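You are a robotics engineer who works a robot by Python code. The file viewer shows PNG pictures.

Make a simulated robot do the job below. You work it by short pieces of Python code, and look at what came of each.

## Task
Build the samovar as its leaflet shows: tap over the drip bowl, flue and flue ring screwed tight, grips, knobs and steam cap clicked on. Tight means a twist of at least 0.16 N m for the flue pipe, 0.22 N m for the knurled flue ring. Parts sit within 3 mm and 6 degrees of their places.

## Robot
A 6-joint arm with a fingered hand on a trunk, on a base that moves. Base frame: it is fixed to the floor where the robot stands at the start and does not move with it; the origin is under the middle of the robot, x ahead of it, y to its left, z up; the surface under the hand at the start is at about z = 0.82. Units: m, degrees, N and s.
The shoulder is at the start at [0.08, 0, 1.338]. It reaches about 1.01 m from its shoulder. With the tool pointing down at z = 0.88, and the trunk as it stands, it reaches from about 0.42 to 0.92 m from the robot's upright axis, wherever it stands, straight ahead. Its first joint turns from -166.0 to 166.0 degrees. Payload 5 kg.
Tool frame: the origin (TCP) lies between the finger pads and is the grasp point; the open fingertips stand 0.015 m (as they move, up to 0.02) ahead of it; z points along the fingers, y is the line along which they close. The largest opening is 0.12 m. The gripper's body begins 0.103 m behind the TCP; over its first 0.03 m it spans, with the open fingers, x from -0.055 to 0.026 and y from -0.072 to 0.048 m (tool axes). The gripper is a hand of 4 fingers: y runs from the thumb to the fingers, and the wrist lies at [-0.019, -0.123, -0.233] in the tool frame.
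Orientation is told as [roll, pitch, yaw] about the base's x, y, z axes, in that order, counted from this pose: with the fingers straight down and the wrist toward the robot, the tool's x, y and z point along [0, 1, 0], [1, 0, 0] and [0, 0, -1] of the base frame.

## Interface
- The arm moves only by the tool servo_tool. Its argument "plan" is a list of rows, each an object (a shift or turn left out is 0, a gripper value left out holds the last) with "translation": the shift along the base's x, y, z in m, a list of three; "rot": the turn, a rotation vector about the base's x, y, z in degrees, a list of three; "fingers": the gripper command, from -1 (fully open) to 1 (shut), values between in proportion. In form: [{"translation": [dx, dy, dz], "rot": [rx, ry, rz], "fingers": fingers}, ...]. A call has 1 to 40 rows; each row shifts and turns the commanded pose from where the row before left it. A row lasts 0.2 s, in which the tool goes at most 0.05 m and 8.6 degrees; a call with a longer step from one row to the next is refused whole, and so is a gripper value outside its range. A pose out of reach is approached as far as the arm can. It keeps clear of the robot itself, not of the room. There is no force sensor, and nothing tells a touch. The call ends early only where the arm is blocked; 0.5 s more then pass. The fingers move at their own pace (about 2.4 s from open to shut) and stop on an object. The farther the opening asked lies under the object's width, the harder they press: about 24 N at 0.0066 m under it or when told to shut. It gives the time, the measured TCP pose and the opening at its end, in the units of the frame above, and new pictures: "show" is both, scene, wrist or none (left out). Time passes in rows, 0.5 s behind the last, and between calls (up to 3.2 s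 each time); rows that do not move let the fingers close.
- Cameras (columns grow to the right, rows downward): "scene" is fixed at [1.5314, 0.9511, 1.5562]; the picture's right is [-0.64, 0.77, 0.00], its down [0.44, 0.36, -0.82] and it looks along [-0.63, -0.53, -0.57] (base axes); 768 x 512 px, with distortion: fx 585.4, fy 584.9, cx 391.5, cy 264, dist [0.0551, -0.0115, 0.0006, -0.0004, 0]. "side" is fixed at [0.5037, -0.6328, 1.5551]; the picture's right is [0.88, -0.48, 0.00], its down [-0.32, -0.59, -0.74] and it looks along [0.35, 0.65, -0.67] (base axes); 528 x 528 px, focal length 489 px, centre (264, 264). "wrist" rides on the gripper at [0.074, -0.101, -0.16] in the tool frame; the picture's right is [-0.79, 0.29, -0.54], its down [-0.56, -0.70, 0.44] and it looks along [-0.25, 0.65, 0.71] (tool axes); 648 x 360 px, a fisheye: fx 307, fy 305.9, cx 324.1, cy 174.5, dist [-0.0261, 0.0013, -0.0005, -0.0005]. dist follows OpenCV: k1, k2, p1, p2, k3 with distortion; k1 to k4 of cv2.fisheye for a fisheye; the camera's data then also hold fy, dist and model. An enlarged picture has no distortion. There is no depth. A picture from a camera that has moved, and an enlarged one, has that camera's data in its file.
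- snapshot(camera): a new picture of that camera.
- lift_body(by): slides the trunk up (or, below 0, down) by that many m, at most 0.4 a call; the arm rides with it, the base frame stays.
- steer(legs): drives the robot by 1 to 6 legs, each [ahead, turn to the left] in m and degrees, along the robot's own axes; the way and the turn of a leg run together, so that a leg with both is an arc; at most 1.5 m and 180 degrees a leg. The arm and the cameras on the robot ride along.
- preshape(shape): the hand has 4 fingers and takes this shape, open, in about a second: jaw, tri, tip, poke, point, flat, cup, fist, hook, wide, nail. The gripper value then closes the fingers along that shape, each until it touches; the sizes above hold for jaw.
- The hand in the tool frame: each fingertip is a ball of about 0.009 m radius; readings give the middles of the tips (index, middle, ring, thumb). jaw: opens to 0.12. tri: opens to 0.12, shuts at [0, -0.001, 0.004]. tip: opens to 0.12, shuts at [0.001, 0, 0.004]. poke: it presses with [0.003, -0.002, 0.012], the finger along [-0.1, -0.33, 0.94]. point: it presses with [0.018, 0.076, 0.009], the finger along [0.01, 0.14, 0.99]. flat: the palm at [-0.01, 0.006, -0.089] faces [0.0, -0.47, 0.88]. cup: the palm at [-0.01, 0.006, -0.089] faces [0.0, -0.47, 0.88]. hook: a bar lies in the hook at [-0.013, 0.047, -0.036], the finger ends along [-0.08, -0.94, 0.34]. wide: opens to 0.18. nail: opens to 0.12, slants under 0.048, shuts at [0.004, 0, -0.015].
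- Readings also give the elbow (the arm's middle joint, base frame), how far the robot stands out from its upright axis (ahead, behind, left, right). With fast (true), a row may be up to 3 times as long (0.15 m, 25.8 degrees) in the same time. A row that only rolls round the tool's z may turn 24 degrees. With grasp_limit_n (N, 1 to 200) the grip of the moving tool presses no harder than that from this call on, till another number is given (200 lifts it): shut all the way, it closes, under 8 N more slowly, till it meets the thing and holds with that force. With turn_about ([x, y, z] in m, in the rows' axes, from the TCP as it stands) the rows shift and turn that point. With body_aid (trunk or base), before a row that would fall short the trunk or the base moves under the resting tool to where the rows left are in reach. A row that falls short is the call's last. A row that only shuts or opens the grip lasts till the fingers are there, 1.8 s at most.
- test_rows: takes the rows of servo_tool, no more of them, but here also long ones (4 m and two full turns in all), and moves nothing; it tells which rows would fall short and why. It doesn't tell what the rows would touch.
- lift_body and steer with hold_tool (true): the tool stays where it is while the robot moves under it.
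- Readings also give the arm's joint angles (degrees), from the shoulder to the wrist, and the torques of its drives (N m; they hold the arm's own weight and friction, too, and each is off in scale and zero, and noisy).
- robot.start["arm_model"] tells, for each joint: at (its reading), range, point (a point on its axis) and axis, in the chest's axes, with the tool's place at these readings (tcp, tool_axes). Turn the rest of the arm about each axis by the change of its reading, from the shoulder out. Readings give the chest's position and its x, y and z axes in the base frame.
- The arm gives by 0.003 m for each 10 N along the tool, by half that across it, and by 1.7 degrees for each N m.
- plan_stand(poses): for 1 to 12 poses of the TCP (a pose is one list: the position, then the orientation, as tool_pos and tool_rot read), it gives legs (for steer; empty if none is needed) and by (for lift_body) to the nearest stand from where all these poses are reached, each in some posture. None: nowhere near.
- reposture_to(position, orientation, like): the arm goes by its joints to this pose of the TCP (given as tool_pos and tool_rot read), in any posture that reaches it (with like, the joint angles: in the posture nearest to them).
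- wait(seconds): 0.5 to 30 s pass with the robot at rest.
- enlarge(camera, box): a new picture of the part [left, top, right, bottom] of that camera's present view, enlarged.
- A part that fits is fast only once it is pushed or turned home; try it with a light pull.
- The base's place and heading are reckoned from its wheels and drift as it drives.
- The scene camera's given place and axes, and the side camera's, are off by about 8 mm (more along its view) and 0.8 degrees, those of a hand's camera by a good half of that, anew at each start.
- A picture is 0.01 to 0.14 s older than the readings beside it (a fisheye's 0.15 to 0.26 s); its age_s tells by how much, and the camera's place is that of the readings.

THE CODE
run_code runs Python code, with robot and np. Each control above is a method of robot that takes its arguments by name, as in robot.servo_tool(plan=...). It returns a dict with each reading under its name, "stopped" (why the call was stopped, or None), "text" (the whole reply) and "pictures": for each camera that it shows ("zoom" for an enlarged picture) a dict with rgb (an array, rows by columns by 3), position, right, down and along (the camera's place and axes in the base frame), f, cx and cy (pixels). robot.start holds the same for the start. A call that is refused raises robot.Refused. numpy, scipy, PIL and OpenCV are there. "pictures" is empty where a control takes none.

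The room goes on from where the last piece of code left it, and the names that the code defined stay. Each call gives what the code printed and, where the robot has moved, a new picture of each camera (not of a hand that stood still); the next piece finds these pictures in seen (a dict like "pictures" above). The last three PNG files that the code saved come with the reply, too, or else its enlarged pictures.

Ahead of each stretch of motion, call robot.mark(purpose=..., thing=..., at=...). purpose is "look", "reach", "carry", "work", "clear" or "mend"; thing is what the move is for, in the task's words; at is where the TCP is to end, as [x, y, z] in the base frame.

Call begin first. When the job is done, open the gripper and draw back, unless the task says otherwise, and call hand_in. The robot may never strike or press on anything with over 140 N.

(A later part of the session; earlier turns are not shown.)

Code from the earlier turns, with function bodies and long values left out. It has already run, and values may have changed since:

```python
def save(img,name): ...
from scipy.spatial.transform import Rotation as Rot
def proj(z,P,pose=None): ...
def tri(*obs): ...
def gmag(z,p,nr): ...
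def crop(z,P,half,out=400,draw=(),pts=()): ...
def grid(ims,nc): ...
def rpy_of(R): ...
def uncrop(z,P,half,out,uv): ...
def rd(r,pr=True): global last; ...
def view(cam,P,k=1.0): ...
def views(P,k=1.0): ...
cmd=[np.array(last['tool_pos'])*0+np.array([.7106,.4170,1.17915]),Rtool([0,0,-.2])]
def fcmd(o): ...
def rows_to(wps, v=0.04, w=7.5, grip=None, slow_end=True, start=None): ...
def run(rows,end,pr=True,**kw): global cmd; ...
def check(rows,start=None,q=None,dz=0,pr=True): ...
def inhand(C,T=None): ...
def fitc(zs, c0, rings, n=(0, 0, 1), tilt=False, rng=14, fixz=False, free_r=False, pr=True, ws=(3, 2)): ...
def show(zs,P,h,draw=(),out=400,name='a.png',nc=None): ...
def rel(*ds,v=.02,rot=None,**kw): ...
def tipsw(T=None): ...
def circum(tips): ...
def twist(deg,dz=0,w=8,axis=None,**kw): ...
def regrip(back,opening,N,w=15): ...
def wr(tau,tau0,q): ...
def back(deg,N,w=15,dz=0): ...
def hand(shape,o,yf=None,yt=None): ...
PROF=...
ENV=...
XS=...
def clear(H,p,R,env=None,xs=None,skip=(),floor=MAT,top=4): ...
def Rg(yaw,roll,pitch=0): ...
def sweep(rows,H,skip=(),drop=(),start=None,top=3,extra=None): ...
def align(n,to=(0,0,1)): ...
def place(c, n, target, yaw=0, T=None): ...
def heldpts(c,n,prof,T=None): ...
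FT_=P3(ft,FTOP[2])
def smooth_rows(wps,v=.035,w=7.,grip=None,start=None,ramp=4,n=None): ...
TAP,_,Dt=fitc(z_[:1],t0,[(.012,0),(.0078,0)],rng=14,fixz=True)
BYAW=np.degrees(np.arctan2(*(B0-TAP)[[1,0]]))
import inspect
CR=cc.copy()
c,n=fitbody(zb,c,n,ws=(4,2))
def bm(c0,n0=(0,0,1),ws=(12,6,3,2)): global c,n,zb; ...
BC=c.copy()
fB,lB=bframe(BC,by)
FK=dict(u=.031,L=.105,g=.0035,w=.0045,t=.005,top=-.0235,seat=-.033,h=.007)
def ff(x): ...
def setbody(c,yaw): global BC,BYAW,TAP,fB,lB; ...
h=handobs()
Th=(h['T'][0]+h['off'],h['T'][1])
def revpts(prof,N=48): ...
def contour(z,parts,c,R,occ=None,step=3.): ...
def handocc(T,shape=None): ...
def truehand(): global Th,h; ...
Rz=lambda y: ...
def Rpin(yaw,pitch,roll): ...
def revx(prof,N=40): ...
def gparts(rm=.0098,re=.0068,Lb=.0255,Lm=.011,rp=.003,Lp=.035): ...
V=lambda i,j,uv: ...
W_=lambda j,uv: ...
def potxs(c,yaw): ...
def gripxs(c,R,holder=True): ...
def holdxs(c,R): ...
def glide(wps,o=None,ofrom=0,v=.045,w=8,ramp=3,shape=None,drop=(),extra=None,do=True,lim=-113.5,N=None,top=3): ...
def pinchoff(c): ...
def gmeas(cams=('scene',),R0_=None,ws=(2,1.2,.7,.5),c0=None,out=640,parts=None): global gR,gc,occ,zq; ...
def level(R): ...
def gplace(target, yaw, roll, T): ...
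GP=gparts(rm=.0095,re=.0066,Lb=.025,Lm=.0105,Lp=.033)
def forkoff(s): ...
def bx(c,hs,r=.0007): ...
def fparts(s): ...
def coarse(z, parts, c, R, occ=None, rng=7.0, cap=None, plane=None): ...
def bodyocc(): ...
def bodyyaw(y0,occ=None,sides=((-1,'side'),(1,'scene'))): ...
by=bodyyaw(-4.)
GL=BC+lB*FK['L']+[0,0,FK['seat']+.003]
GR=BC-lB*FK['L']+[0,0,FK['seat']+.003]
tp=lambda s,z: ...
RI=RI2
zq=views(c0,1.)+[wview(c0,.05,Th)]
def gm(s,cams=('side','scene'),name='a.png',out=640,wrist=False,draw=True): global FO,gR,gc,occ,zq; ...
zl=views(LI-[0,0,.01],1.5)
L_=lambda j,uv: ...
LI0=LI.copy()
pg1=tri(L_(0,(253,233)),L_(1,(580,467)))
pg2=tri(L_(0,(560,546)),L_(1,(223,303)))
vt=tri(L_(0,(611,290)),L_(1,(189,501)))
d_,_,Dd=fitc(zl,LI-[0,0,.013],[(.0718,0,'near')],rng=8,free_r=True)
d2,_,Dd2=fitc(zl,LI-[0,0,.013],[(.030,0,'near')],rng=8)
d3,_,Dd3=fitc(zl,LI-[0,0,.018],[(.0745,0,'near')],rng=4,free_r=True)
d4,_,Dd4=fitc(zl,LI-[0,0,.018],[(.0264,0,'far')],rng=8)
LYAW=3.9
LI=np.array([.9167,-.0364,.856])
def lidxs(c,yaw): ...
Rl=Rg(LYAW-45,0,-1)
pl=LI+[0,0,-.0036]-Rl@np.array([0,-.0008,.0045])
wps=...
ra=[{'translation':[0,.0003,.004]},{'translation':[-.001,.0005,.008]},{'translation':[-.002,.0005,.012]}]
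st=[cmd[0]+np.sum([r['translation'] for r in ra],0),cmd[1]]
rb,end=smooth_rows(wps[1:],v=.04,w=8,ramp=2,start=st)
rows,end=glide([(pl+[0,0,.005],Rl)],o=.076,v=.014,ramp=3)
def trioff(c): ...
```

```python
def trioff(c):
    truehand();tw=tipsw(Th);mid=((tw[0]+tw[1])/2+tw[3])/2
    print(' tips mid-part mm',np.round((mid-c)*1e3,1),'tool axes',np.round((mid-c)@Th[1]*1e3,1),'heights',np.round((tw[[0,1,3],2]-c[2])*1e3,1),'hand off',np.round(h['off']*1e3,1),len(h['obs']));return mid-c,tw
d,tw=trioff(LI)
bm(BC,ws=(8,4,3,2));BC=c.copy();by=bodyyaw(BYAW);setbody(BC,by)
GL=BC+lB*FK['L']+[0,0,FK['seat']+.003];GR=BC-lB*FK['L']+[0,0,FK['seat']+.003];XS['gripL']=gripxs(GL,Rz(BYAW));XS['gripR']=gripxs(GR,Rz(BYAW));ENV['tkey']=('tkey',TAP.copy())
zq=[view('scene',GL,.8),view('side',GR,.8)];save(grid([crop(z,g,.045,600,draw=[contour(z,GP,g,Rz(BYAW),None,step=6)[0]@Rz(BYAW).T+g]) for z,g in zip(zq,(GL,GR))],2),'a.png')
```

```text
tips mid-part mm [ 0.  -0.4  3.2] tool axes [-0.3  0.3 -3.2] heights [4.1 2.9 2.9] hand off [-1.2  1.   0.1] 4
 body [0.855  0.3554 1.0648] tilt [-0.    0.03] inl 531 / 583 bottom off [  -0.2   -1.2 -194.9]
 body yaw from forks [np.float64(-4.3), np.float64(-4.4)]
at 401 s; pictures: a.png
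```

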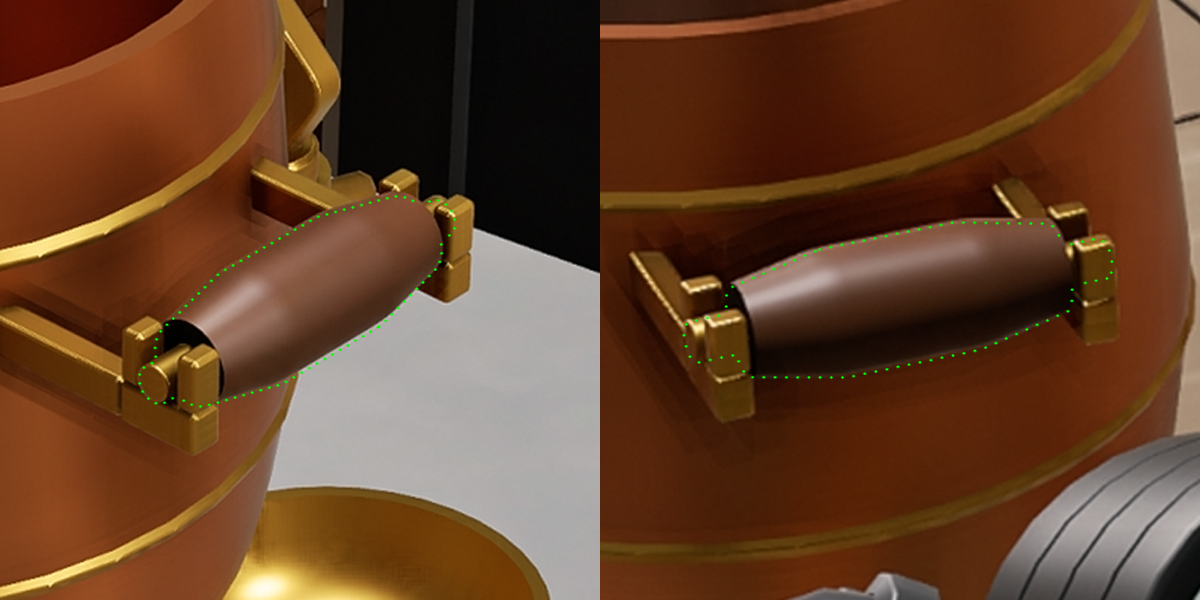

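```python
rel([0,.0003,-.0072],v=.003,grip=.068,pr=False);d,tw=trioff(LI)
assert d[2]<-.0028
run([{'fingers':1.0}],cmd,pr=False,grasp_limit_n=20);print(last['opening'],last['fingertips']);tau_l0=last['joint torques']
assert .045<last['opening']<.063
robot.mark(purpose='carry',thing='lid',at=[float(BC[0]),float(BC[1]),1.083])
ua=(LI-CR)*[1,1,0];ua/=np.linalg.norm(ua)
rows,end=smooth_rows([(cmd[0]+ua*.006+[0,0,.004],None),(cmd[0]+ua*.02+[0,0,.016],None)],v=.006,ramp=2);run(rows,end,pr=False);print(last['opening'],last['fingertips'],np.round(wr(last['joint torques'],tau_l0,last['joint angles'])[0],1))
LR=[(.0299,0),(.0264,0),(.0718,-.0147),(.0747,-.018,'near')]
def lidmeas(c0,y0,n0=(0,0,1),rng=16,out=700):
    global zl,lc,ln,ly
    zl=views(c0-[0,0,.01],1.5);lc,ln,D=fitc(zl,c0,LR,n=n0,tilt=True,rng=rng,ws=(4,3,2));truehand();occ=handocc(Th);Rn=align(ln).T;best=[]
    P=[revpts([(r*.7,-.0056),(r,-.0066),(r,-.0145)],24)+[.0557*np.cos(a),.0557*np.sin(a),0] for a,r in((np.pi/2,.003),(-np.pi/2,.003),(0,.006))]
    og=np.vstack([occ,[np.r_[lc-ln*.012,.028]]]+([[np.r_[FT_-[0,0,k],.026] for k in(.012,.03)]] if lc[2]>1 and lc[2]<1.12 else []))
    for y in np.arange(y0-5,y0+5,.1):
        s=0
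        for z in zl:
            X,nr=contour(z,P,lc,Rn@Rz(y),og,step=2)
            if len(X): s+=np.minimum(gmag(z,proj(z,X@(Rn@Rz(y)).T+lc),nr),15).sum()
        best.append((s,y))
    ly=max(best)[1];print('  lid yaw',round(ly,2),'in hand',np.round(inhand(lc,Th)*1e3,1),'bottom from flue top',np.round((lc-ln*.018-FT_)*1e3,1),'open',last['opening'])
    save(grid([crop(z,lc-[0,0,.01],.085,out,draw=[np.vstack(D),contour(z,P,lc,Rn@Rz(ly),og,step=4)[0]@(Rn@Rz(ly)).T+lc]) for z in zl],2),'a.png')
lidmeas(LI+ua*.02+[0,0,.015],LYAW)
```

```text
meas-cmd mm [ 0.6 -1.1  1.7] deg [0.13 0.15 0.  ] 
 tips mid-part mm [-0.3 -0.6 -3.8] tool axes [-0.6  0.1  3.8] heights [-3.6 -3.7 -3.9] hand off [-0.9 -0.1  0.3] 4
 meas-cmd mm [ 0.5 -1.   1.5] deg [0.13 0.15 0.  ] 
0.0518 [[0.0122, 0.0341, 0.0053], [-0.0122, 0.0333, 0.0043], [-0.0333, -0.0081, -0.0682], [0.0, -0.0371, 0.0031]]
 meas-cmd mm [ 0.9 -1.8 -0.6] deg [-0.  -0.  -0.1] 
0.049 [[0.0122, 0.0341, 0.0053], [-0.0106, 0.033, 0.0051], [-0.0331, -0.0048, -0.0777], [0.0, -0.0371, 0.0031]] [ 1.3  1.2  7.2  0.   0.8 -0.3]
 fit [ 0.9337 -0.0259  0.869 ] tilt deg [0.06 0.08] r [0.0299 0.0264 0.0718 0.0747] inl [243, 260]
  lid yaw 3.1 in hand [ 0.9 -1.7  0.9] bottom from flue top [  78.4 -382.4 -259.2] open 0.049
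at 405 s; pictures: scene, wrist, side, a.png
```

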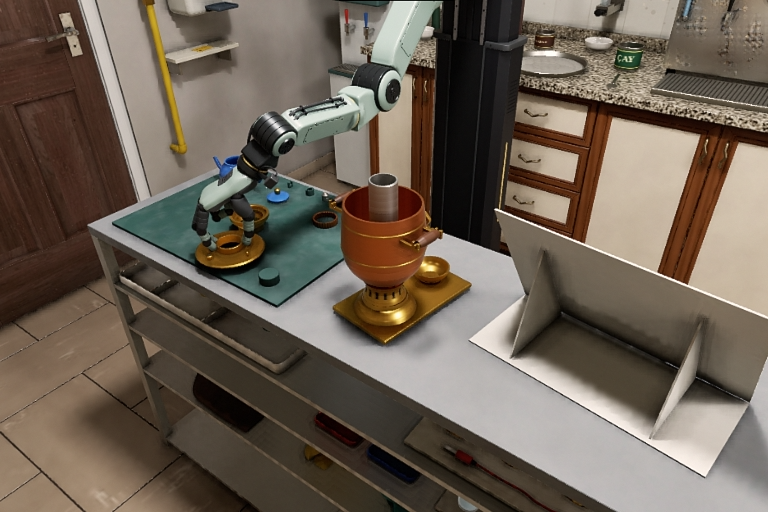

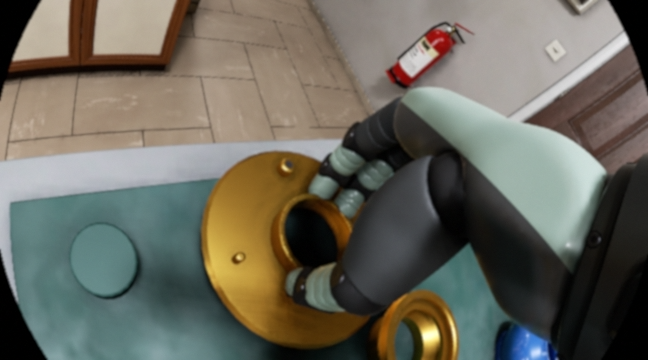

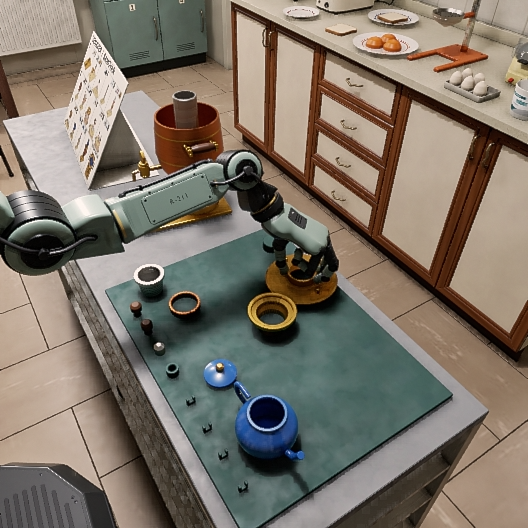

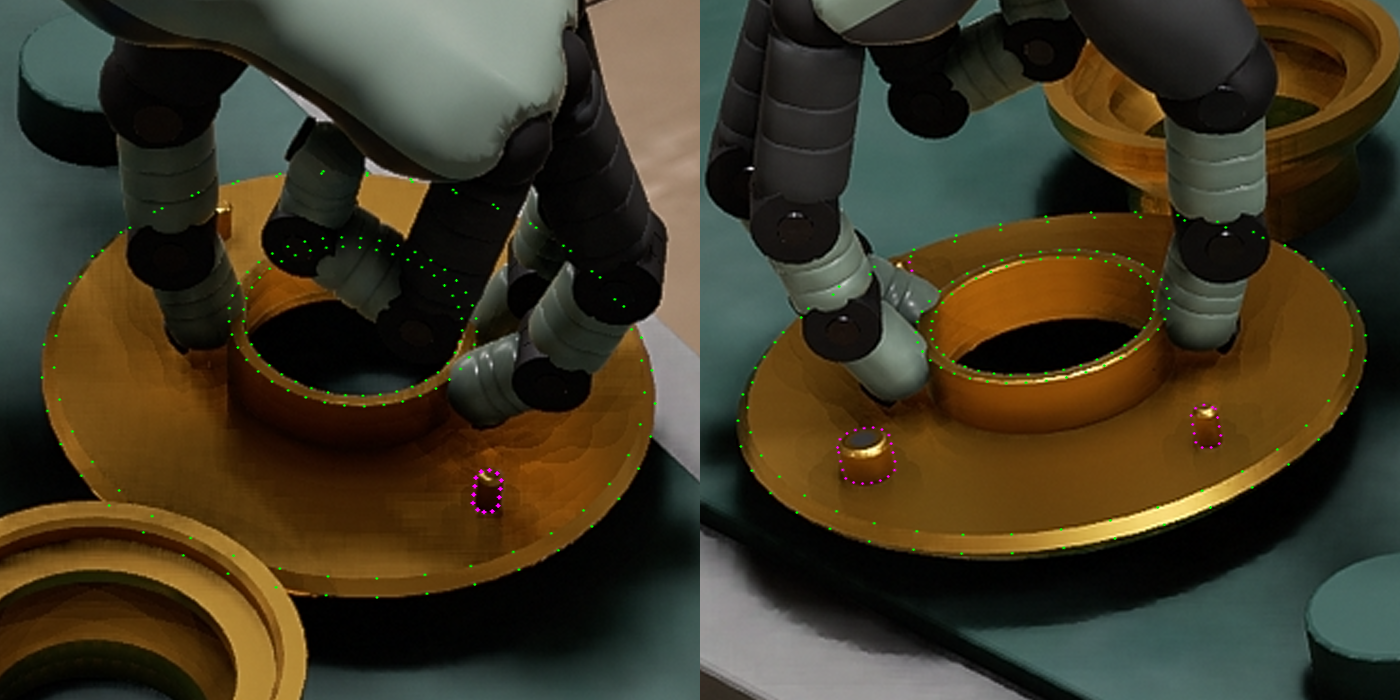

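```python
ENV.pop('lid');XS.pop('pegs')
pH,RH=place(lc,ln,FT_+[0,0,.018+.006],-5.0-ly,Th);print(pH,rpy_of(RH))
LP=[(.067,-.026),(.0747,-.018),(.0718,-.0147),(.03,0),(.0264,-.018)]
wps=[(cmd[0]+[0,.012,.035],None),(np.array([.885,.215,pH[2]+.016]),Rg(-47,0,-1)),(pH+[.002,-.02,.016],RH),(pH+[0,0,.012],RH),(pH,RH)]
rows,end=glide(wps,v=.03,ramp=5,extra=heldpts(lc,ln,LP,Th),top=5,do=False)
Q=check(rows);assert Q[:,5].min()>-113
run(rows+[{}],end,pr=False)
lidmeas(FT_+[0,0,.024],-5)
```

```text
[0.8557 0.3547 1.1351] [  0.0988  -0.9912 -49.3017]
23 rows; qmin [ -39.   37.   53.  -41. -111.   47.] qmax [ -4.  63.  77. -28. -70.  72.] step 4.0 err 0.0 OK
 sweep [(6.0, 'flue', 'held', 22), (6.9, 'crown', 'held', 1), (15.9, 'floor', 'held', 0), (28.8, 'forks', 'held', 11), (33.4, 'gripR', 'held', 11)]
23 rows; qmin [ -39.   37.   53.  -41. -111.   47.] qmax [ -4.  63.  77. -28. -70.  72.] step 4.0 err 0.0 OK
 meas-cmd mm [ 1.9 -2.8  0.3] deg [ 0.18 -0.38  0.01] 
 fit [0.8557 0.3543 1.1339] tilt deg [-0.4   0.03] r [0.0299 0.0264 0.0718 0.0747] inl [225, 237]
  lid yaw -4.7 in hand [ 1.2 -1.5  1.1] bottom from flue top [ 0.5 -2.3  5.7] open 0.049
at 410 s; pictures: scene, wrist, side, a.png
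```

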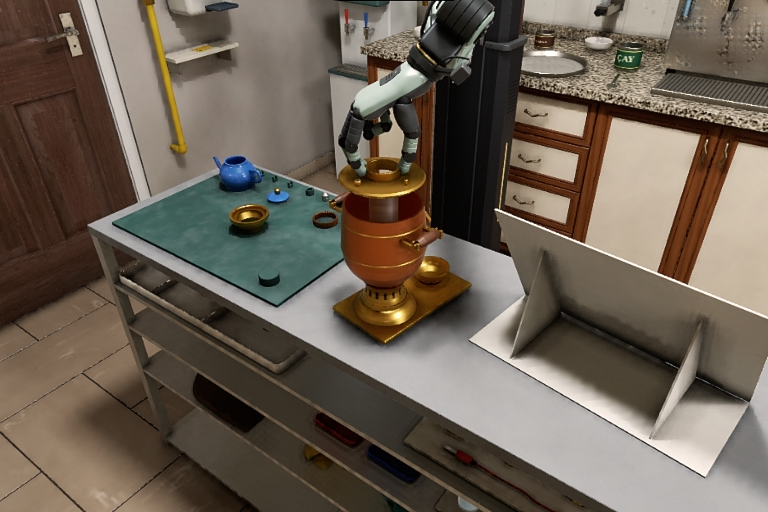

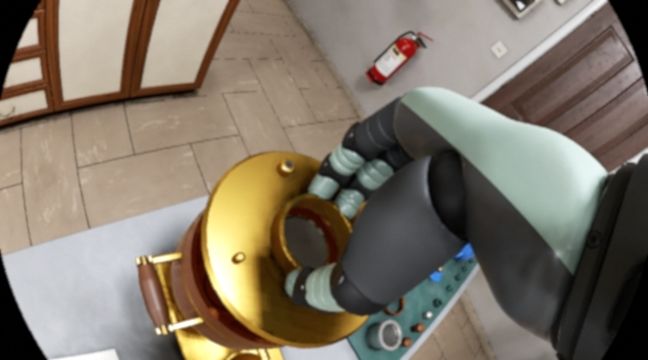

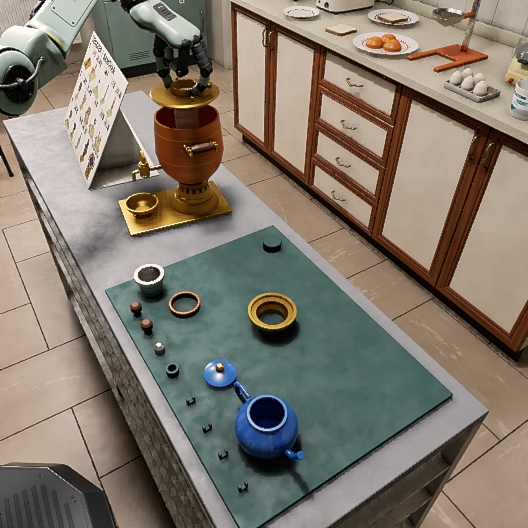

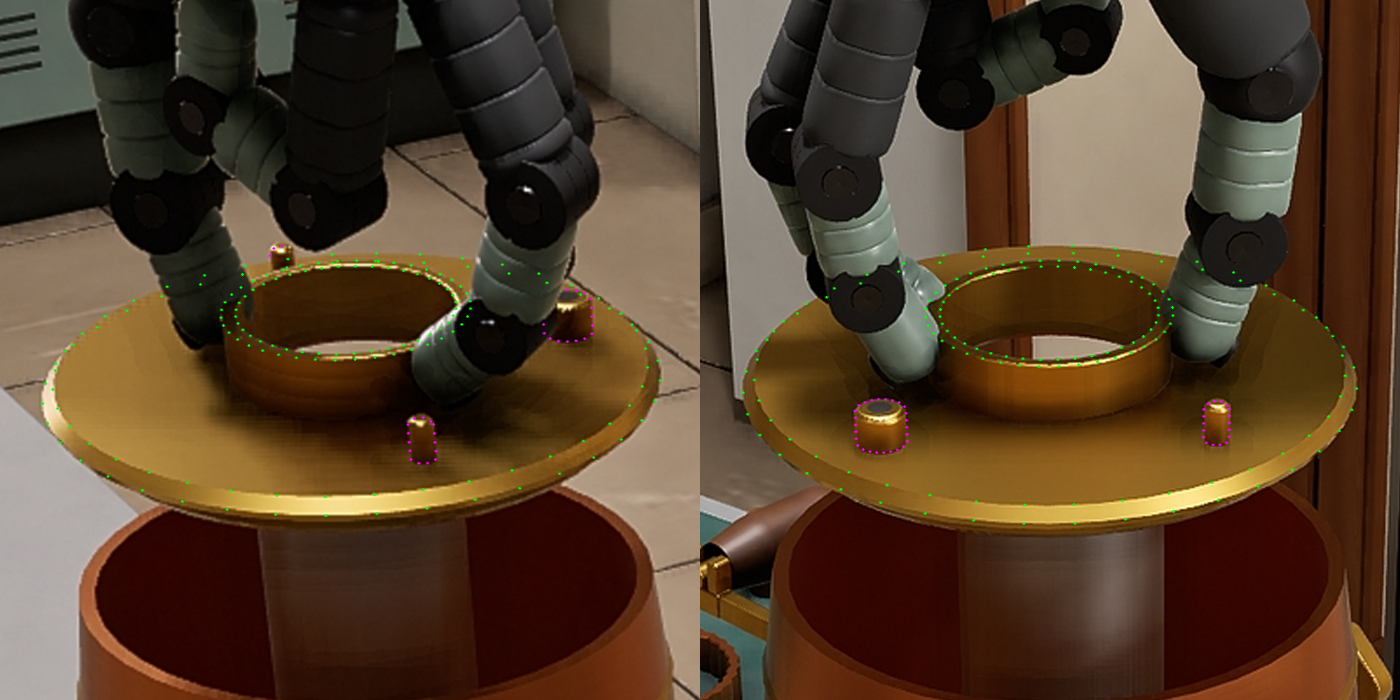

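```python
def nudge(c,n,tgt,dz,g=.7,gt=.8,yaw=0,v=.002,rest=1,**k):
    A=Rz(yaw)@Rot.from_rotvec(gt*Rot.from_matrix(align(n)).as_rotvec()).as_matrix();d=(np.array(tgt)-c)*[g,g,0]+[0,0,dz]
    rows,end=rows_to([(c+d+A@(cmd[0]-c),A@cmd[1])],v=v,w=2);run(rows+[{}]*rest,end,pr=False,**k);return d/[g or 1,g or 1,1]
d=nudge(lc-ln*.018,ln,FT_,-.0035);lidmeas(lc+d,ly,out=400)
```

```text
meas-cmd mm [ 2.2 -1.3  0.6] deg [-0.24 -0.24 -0.1 ] 
 fit [0.8552 0.3558 1.1309] tilt deg [-0.02  0.36] r [0.0299 0.0264 0.0718 0.0747] inl [231, 228]
  lid yaw -4.8 in hand [ 1.2 -1.5  1. ] bottom from flue top [-0.1 -0.9  2.7] open 0.049
at 411 s; pictures: scene, wrist, side, a.png
```

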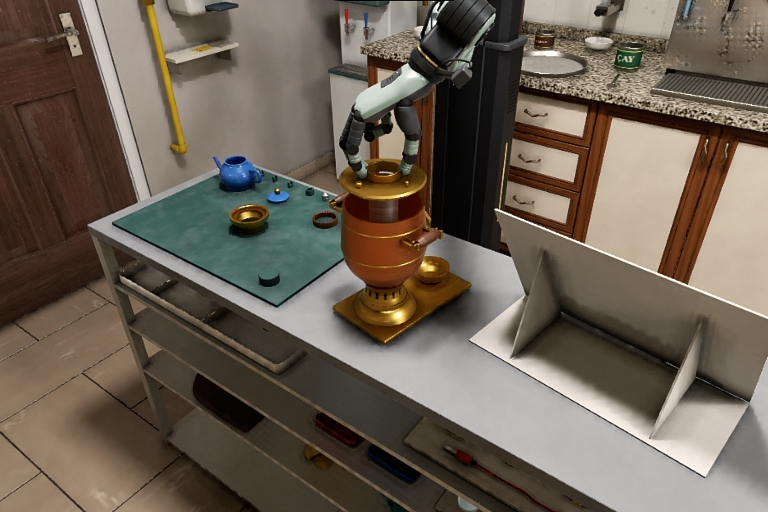

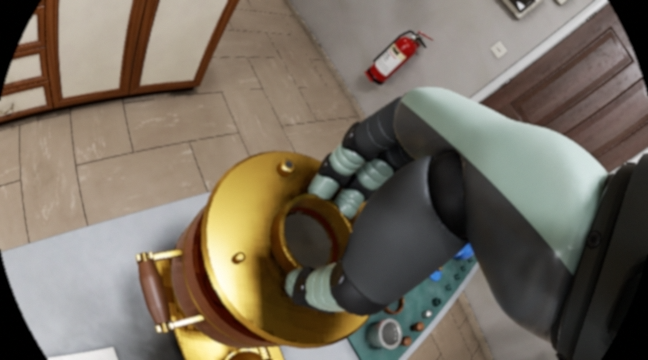

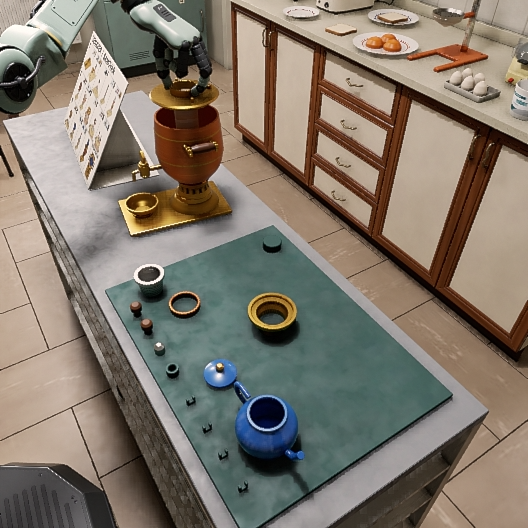

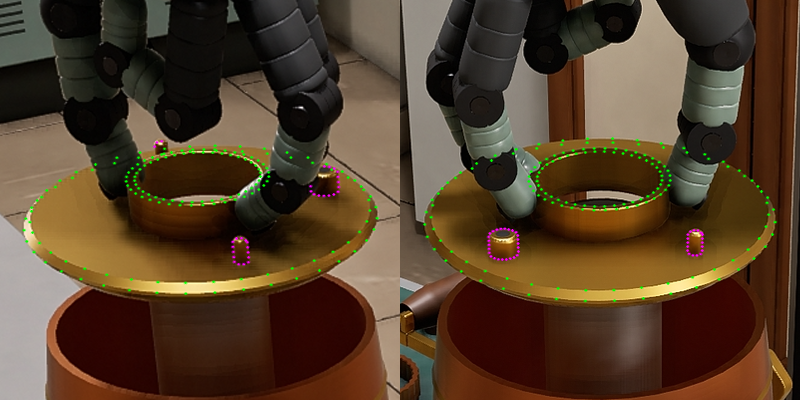

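```python
tau_l1=last['joint torques'];d=nudge(lc-ln*.018,ln,FT_,-.011,g=.45,gt=.5,v=.0025);lidmeas(lc+d,ly,out=500);print(np.round(wr(last['joint torques'],tau_l1,last['joint angles'])[0],1))
```

```text
meas-cmd mm [ 1.1 -1.4  1. ] deg [0.03 0.14 0.1 ] 
 fit [0.8546 0.3568 1.1193] tilt deg [0.33 0.04] r [0.0299 0.0264 0.0718 0.0747] inl [232, 219]
  lid yaw -4.9 in hand [ 1.5 -1.2  1.2] bottom from flue top [-0.8  0.3 -8.9] open 0.049
[ 0.5 -0.2 -1.2  0.  -0.2  0. ]
at 413 s; pictures: scene, wrist, side, a.png
```

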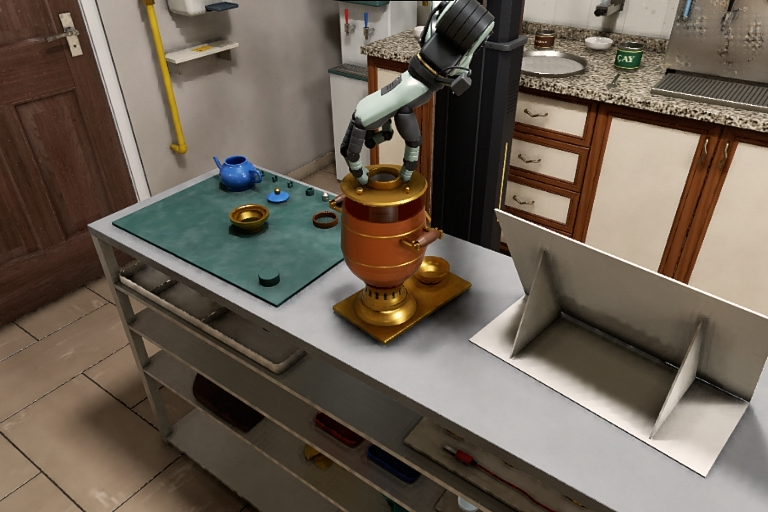

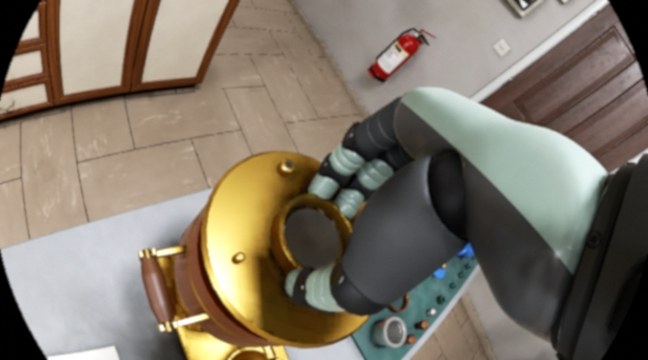

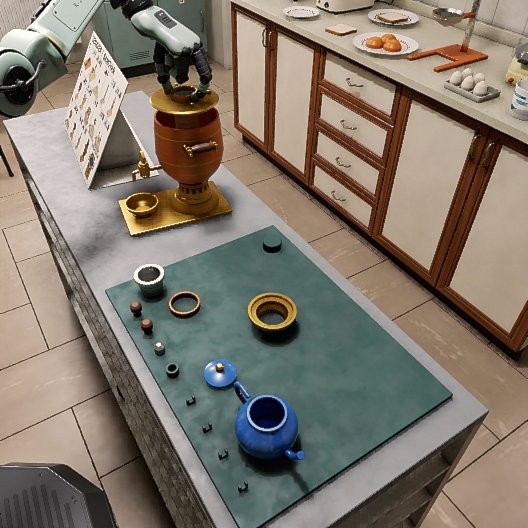

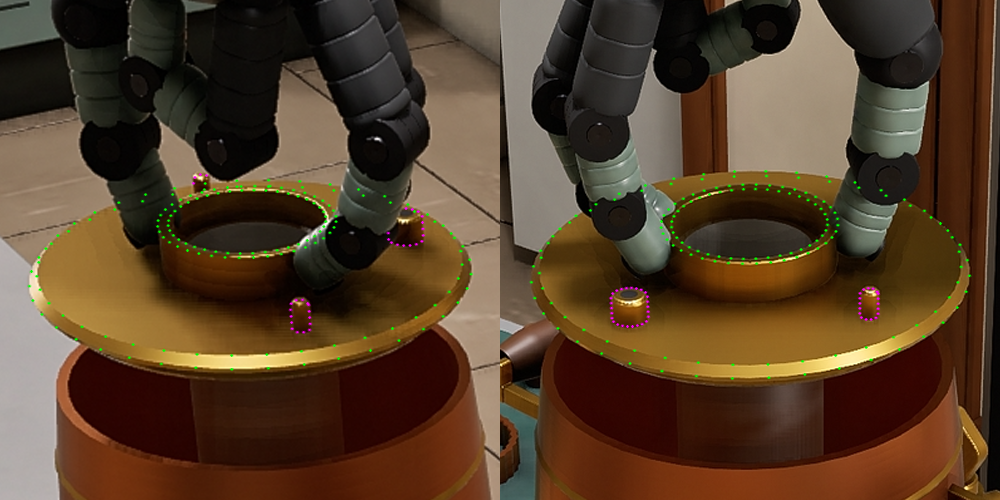

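```python
rows,end=smooth_rows([(cmd[0]+[.0002,-.0008,-.033],None)],v=.006,ramp=2);run(rows+[{}],end,pr=False)
lidmeas(lc+[0,-.0008,-.033],ly,out=640);print(np.round(wr(last['joint torques'],tau_l1,last['joint angles'])[0],1),'gap mm',(lc[2]-.018-BC[2])*1e3)
```

```text
meas-cmd mm [-0.3 -0.2  0.7] deg [0.1  0.06 0.1 ] 
 fit [0.8545 0.3566 1.0874] tilt deg [0.36 0.03] r [0.0299 0.0264 0.0718 0.0747] inl [217, 186]
  lid yaw -4.8 in hand [ 1.1 -1.2  1. ] bottom from flue top [ -0.9   0.1 -40.8] open 0.049
[-0.7 -0.4  0.4 -0.  -0.1  0.1] gap mm 4.641194036137941
at 415 s; pictures: scene, wrist, side, a.png
```

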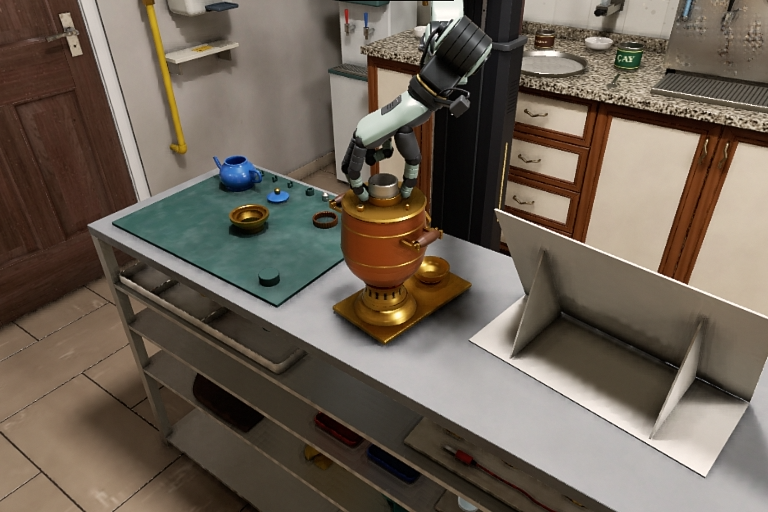

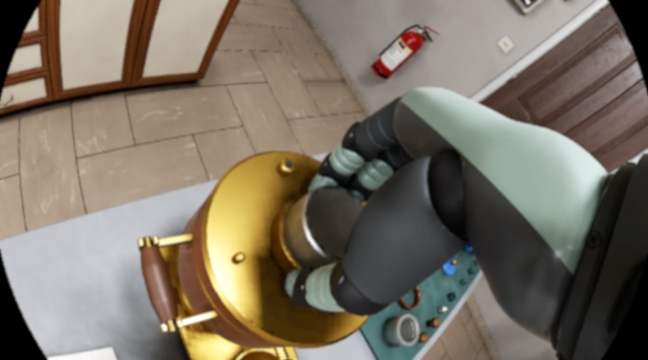

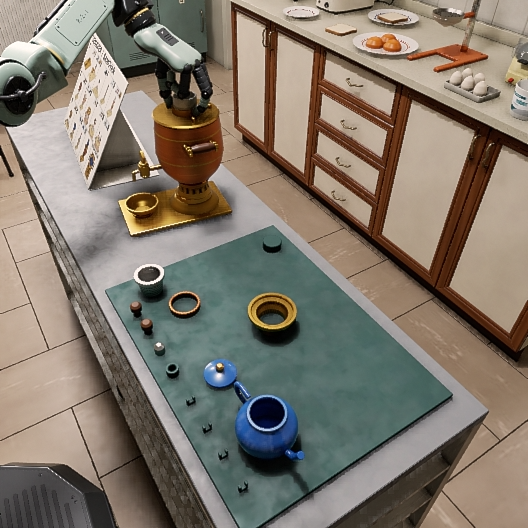

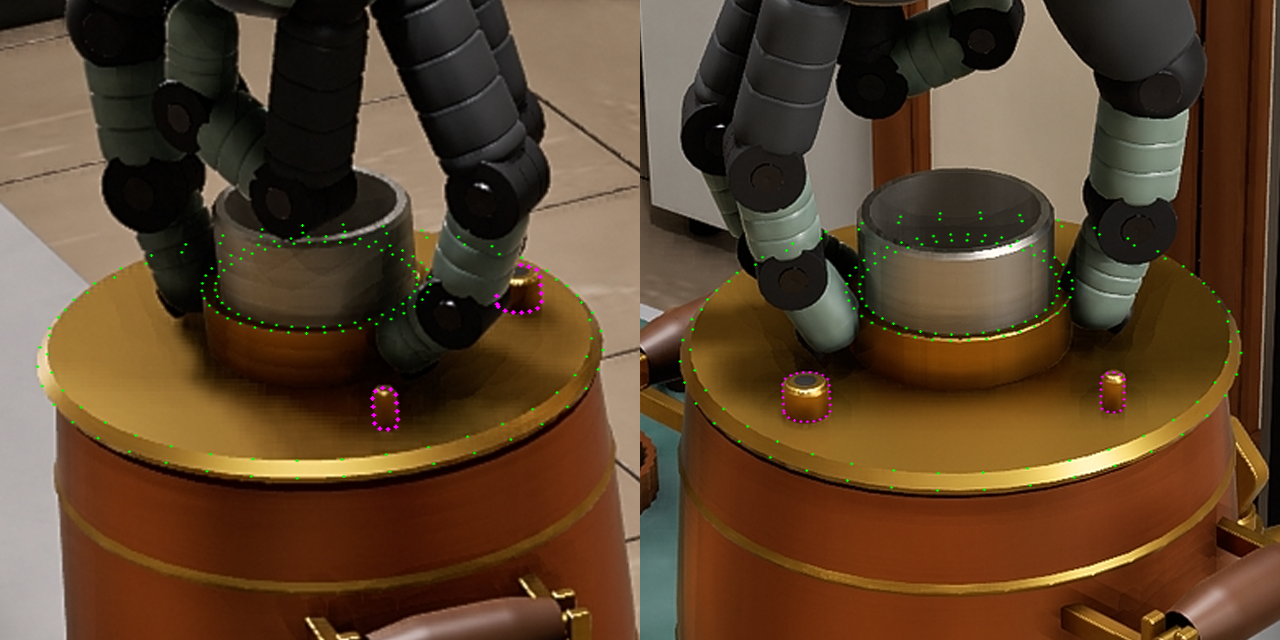

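```python
robot.mark(purpose='work',thing='lid',at=[float(x) for x in cmd[0]-[0,0,.0046]])
rows,end=smooth_rows([(cmd[0]+[.0003,-.0002,-.0125],None)],v=.003,ramp=1);run(rows+[{}],end,pr=False)
lidmeas(np.r_[lc[:2],BC[2]+.018],ly,out=640);print(np.round(wr(last['joint torques'],tau_l1,last['joint angles'])[0],1),'gap mm',(lc[2]-.018-BC[2])*1e3)
zr=views(RI,.9);RI,_,Dr=fitc(zr,RI,[(.030,0),(.0266,0)],rng=10,free_r=True);show(zr,RI-[0,0,.005],.04,draw=Dr,out=600,name='r.png')
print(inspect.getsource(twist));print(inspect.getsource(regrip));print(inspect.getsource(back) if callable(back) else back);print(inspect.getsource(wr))
```

```text
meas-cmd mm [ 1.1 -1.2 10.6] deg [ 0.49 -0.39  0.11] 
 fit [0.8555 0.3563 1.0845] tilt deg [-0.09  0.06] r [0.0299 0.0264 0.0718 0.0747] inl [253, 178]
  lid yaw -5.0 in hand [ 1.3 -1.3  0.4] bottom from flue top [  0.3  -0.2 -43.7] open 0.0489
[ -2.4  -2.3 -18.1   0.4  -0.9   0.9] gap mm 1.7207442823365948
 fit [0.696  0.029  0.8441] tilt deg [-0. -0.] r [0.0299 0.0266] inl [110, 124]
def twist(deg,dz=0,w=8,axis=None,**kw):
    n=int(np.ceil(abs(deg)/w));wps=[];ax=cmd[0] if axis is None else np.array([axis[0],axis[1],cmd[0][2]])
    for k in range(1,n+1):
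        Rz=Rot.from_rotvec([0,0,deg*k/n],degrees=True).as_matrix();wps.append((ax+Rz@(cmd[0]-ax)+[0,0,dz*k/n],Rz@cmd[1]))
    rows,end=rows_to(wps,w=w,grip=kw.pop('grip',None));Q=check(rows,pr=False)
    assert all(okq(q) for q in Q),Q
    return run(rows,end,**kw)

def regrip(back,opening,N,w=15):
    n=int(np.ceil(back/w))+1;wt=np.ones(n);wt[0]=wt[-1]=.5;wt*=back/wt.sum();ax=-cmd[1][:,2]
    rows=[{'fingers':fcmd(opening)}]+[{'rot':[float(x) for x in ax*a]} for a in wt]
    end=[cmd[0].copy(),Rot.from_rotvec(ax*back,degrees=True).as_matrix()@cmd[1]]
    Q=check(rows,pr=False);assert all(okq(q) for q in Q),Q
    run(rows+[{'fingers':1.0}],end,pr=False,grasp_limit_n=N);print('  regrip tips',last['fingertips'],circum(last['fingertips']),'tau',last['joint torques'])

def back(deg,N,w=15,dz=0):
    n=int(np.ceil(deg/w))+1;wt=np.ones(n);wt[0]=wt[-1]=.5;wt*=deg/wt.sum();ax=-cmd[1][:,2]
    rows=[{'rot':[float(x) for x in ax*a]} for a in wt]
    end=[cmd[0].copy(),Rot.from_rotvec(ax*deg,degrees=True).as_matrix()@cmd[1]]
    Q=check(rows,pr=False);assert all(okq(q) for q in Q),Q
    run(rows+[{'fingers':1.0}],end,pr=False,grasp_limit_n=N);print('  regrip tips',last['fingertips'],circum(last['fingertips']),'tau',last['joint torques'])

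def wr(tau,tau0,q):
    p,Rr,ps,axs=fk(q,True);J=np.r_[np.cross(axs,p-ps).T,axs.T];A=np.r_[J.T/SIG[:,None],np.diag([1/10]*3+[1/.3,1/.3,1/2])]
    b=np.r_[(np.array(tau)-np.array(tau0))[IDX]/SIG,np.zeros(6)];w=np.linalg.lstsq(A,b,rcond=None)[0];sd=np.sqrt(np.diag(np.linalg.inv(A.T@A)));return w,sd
at 416 s; pictures: scene, wrist, side, a.png, r.png
```

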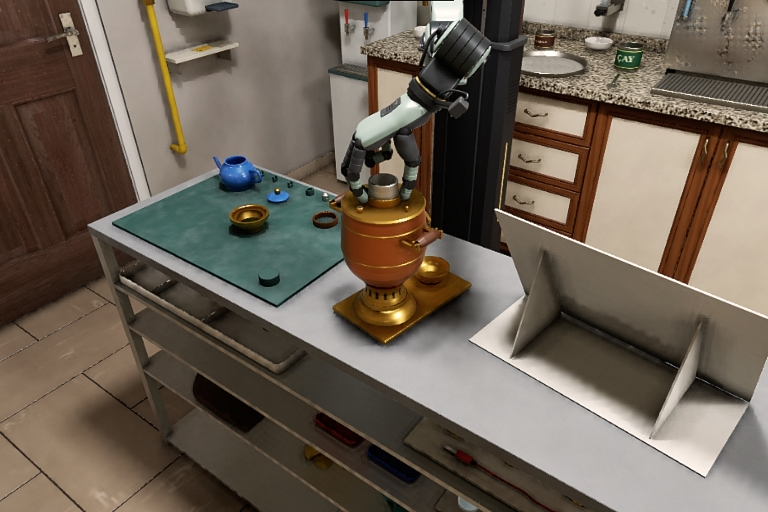

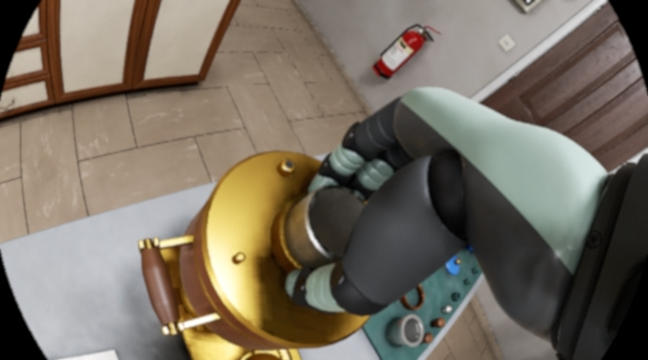

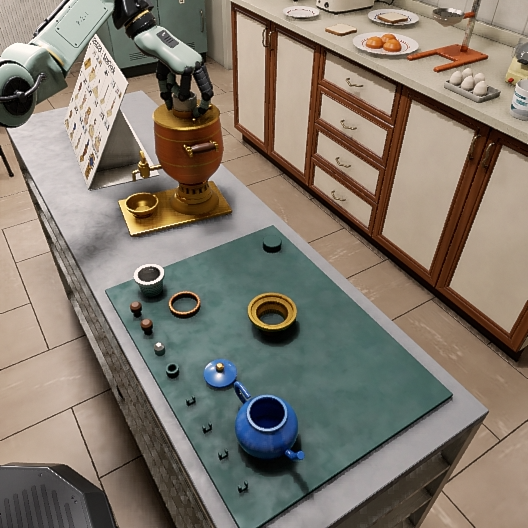

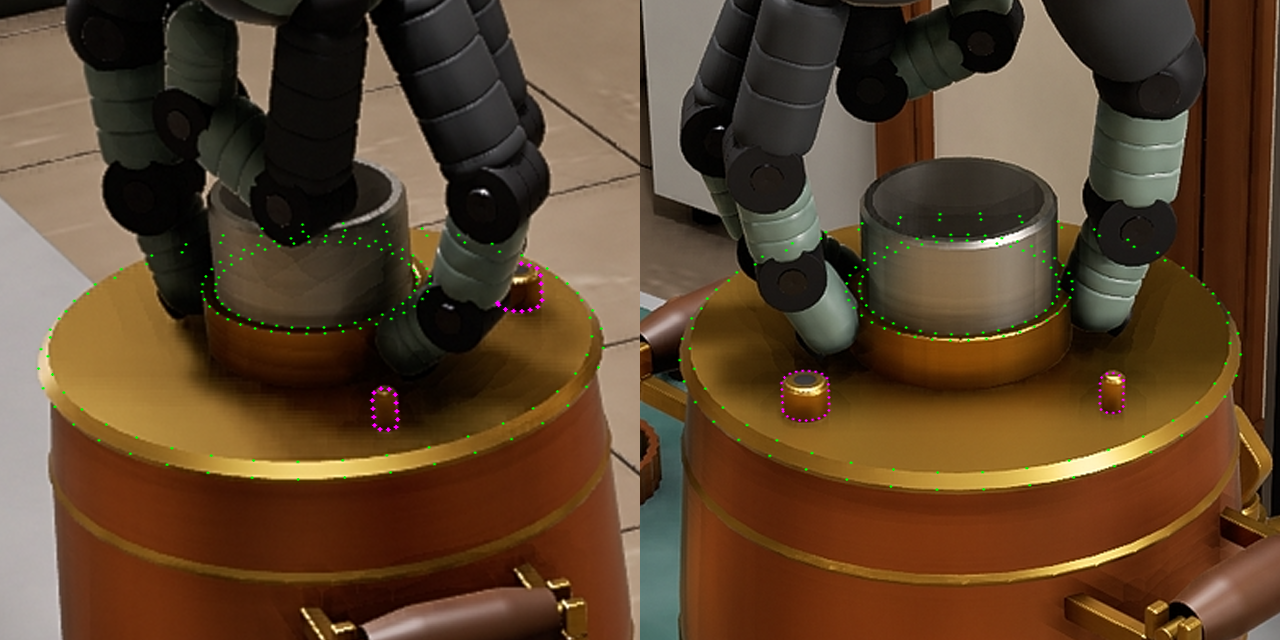

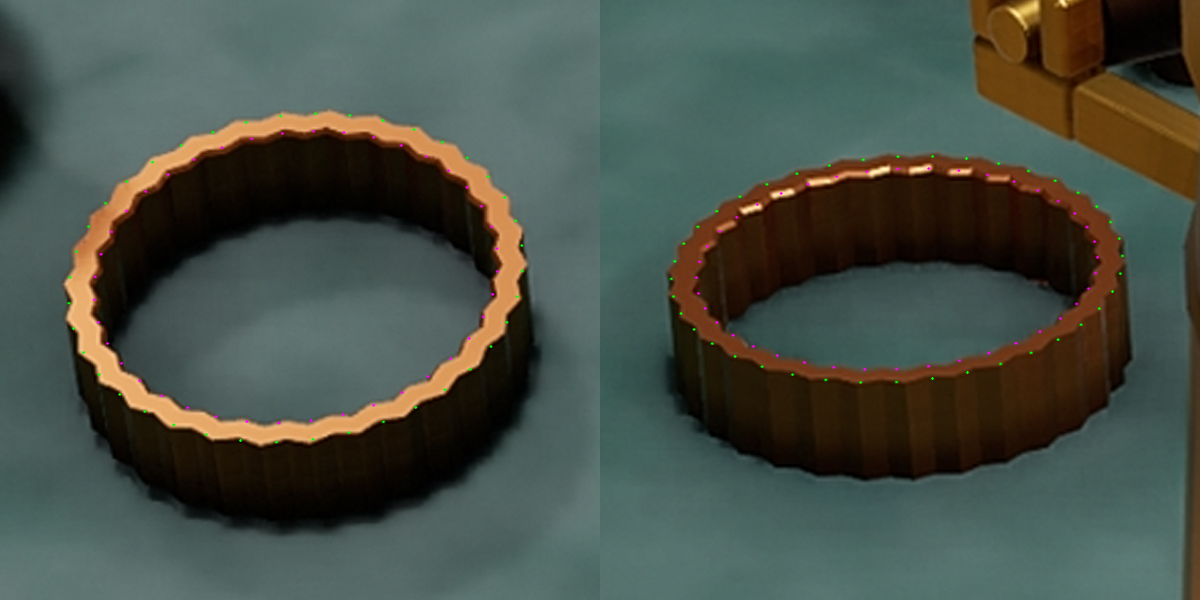

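```python
LC=lc.copy();LY=ly
robot.mark(purpose='clear',thing='lid',at=[float(x) for x in cmd[0]+[0,0,.06]])
rel([0,0,.008],v=.004,pr=False)
run([{'fingers':fcmd(.075)}],cmd,pr=False)
ENV['lid']=('lid',LC-[0,0,.026]);XS['pegs']=lidxs(LC,LY);ENV['ring']=('ring',np.r_[RI[:2],.83])
Rr=Rg(20,0,-1);pr_=RI+[0,0,-.0034]-Rr@np.array([0,-.0008,.0045])
wps=[(cmd[0]+[0,0,.052],None),(np.array([.80,.23,1.125]),Rg(-28,0)),(pr_+[.012,.03,.11],Rg(14,0)),(pr_+[0,0,.04],Rr),(pr_+[0,.001,.005],Rr)]
robot.mark(purpose='reach',thing='flue ring',at=[float(x) for x in pr_])
rows,end=glide(wps,v=.036,ramp=4,top=5)
d,tw=trioff(RI)
lidmeas(LC,LY,out=500);LC=lc.copy();LY=ly
zq=views(BC,1.1);show(zq,BC,.078,out=700,name='b.png')
```

```text
meas-cmd mm [ 0.8 -1.6  3. ] deg [ 0.08 -0.22  0.1 ] 
 meas-cmd mm [ 0.1 -1.5  1.1] deg [ 0.09 -0.08  0.1 ] 
20 rows; qmin [ -39.    0.   51.  -40. -113.  -24.] qmax [  4.  61. 121.  15. -75.  76.] step 13.0 err 0.0 OK
 sweep [(3.4, 'lid', 'thT', 0), (6.8, 'floor', 'thT', 19), (7.5, 'ring', 'thT', 19), (8.5, 'body', 'thT', 0), (10.6, 'flue', 'thT', 2)]
 meas-cmd mm [ 3.3  1.3 -1.2] deg [0.12 0.26 0.  ] 
 open 0.0764 [[0.0106, 0.0468, 0.0047], [-0.0123, 0.0472, 0.0048], [-0.0335, -0.0078, -0.0656], [0.0, -0.048, 0.0039]]
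 tips mid-part mm [1.3 0.8 1.5] tool axes [ 0.3  1.5 -1.4] heights [1.8 1.6 1.2] hand off [-2.4 -1.2  0.9] 4
 fit [0.8558 0.3556 1.0845] tilt deg [-0.07  0.04] r [0.0299 0.0264 0.0718 0.0747] inl [235, 204]
  lid yaw -4.6 in hand [ 252.3  263.2 -230.1] bottom from flue top [  0.5  -1.  -43.7] open 0.0764
at 423 s; pictures: scene, wrist, side, a.png, b.png
```

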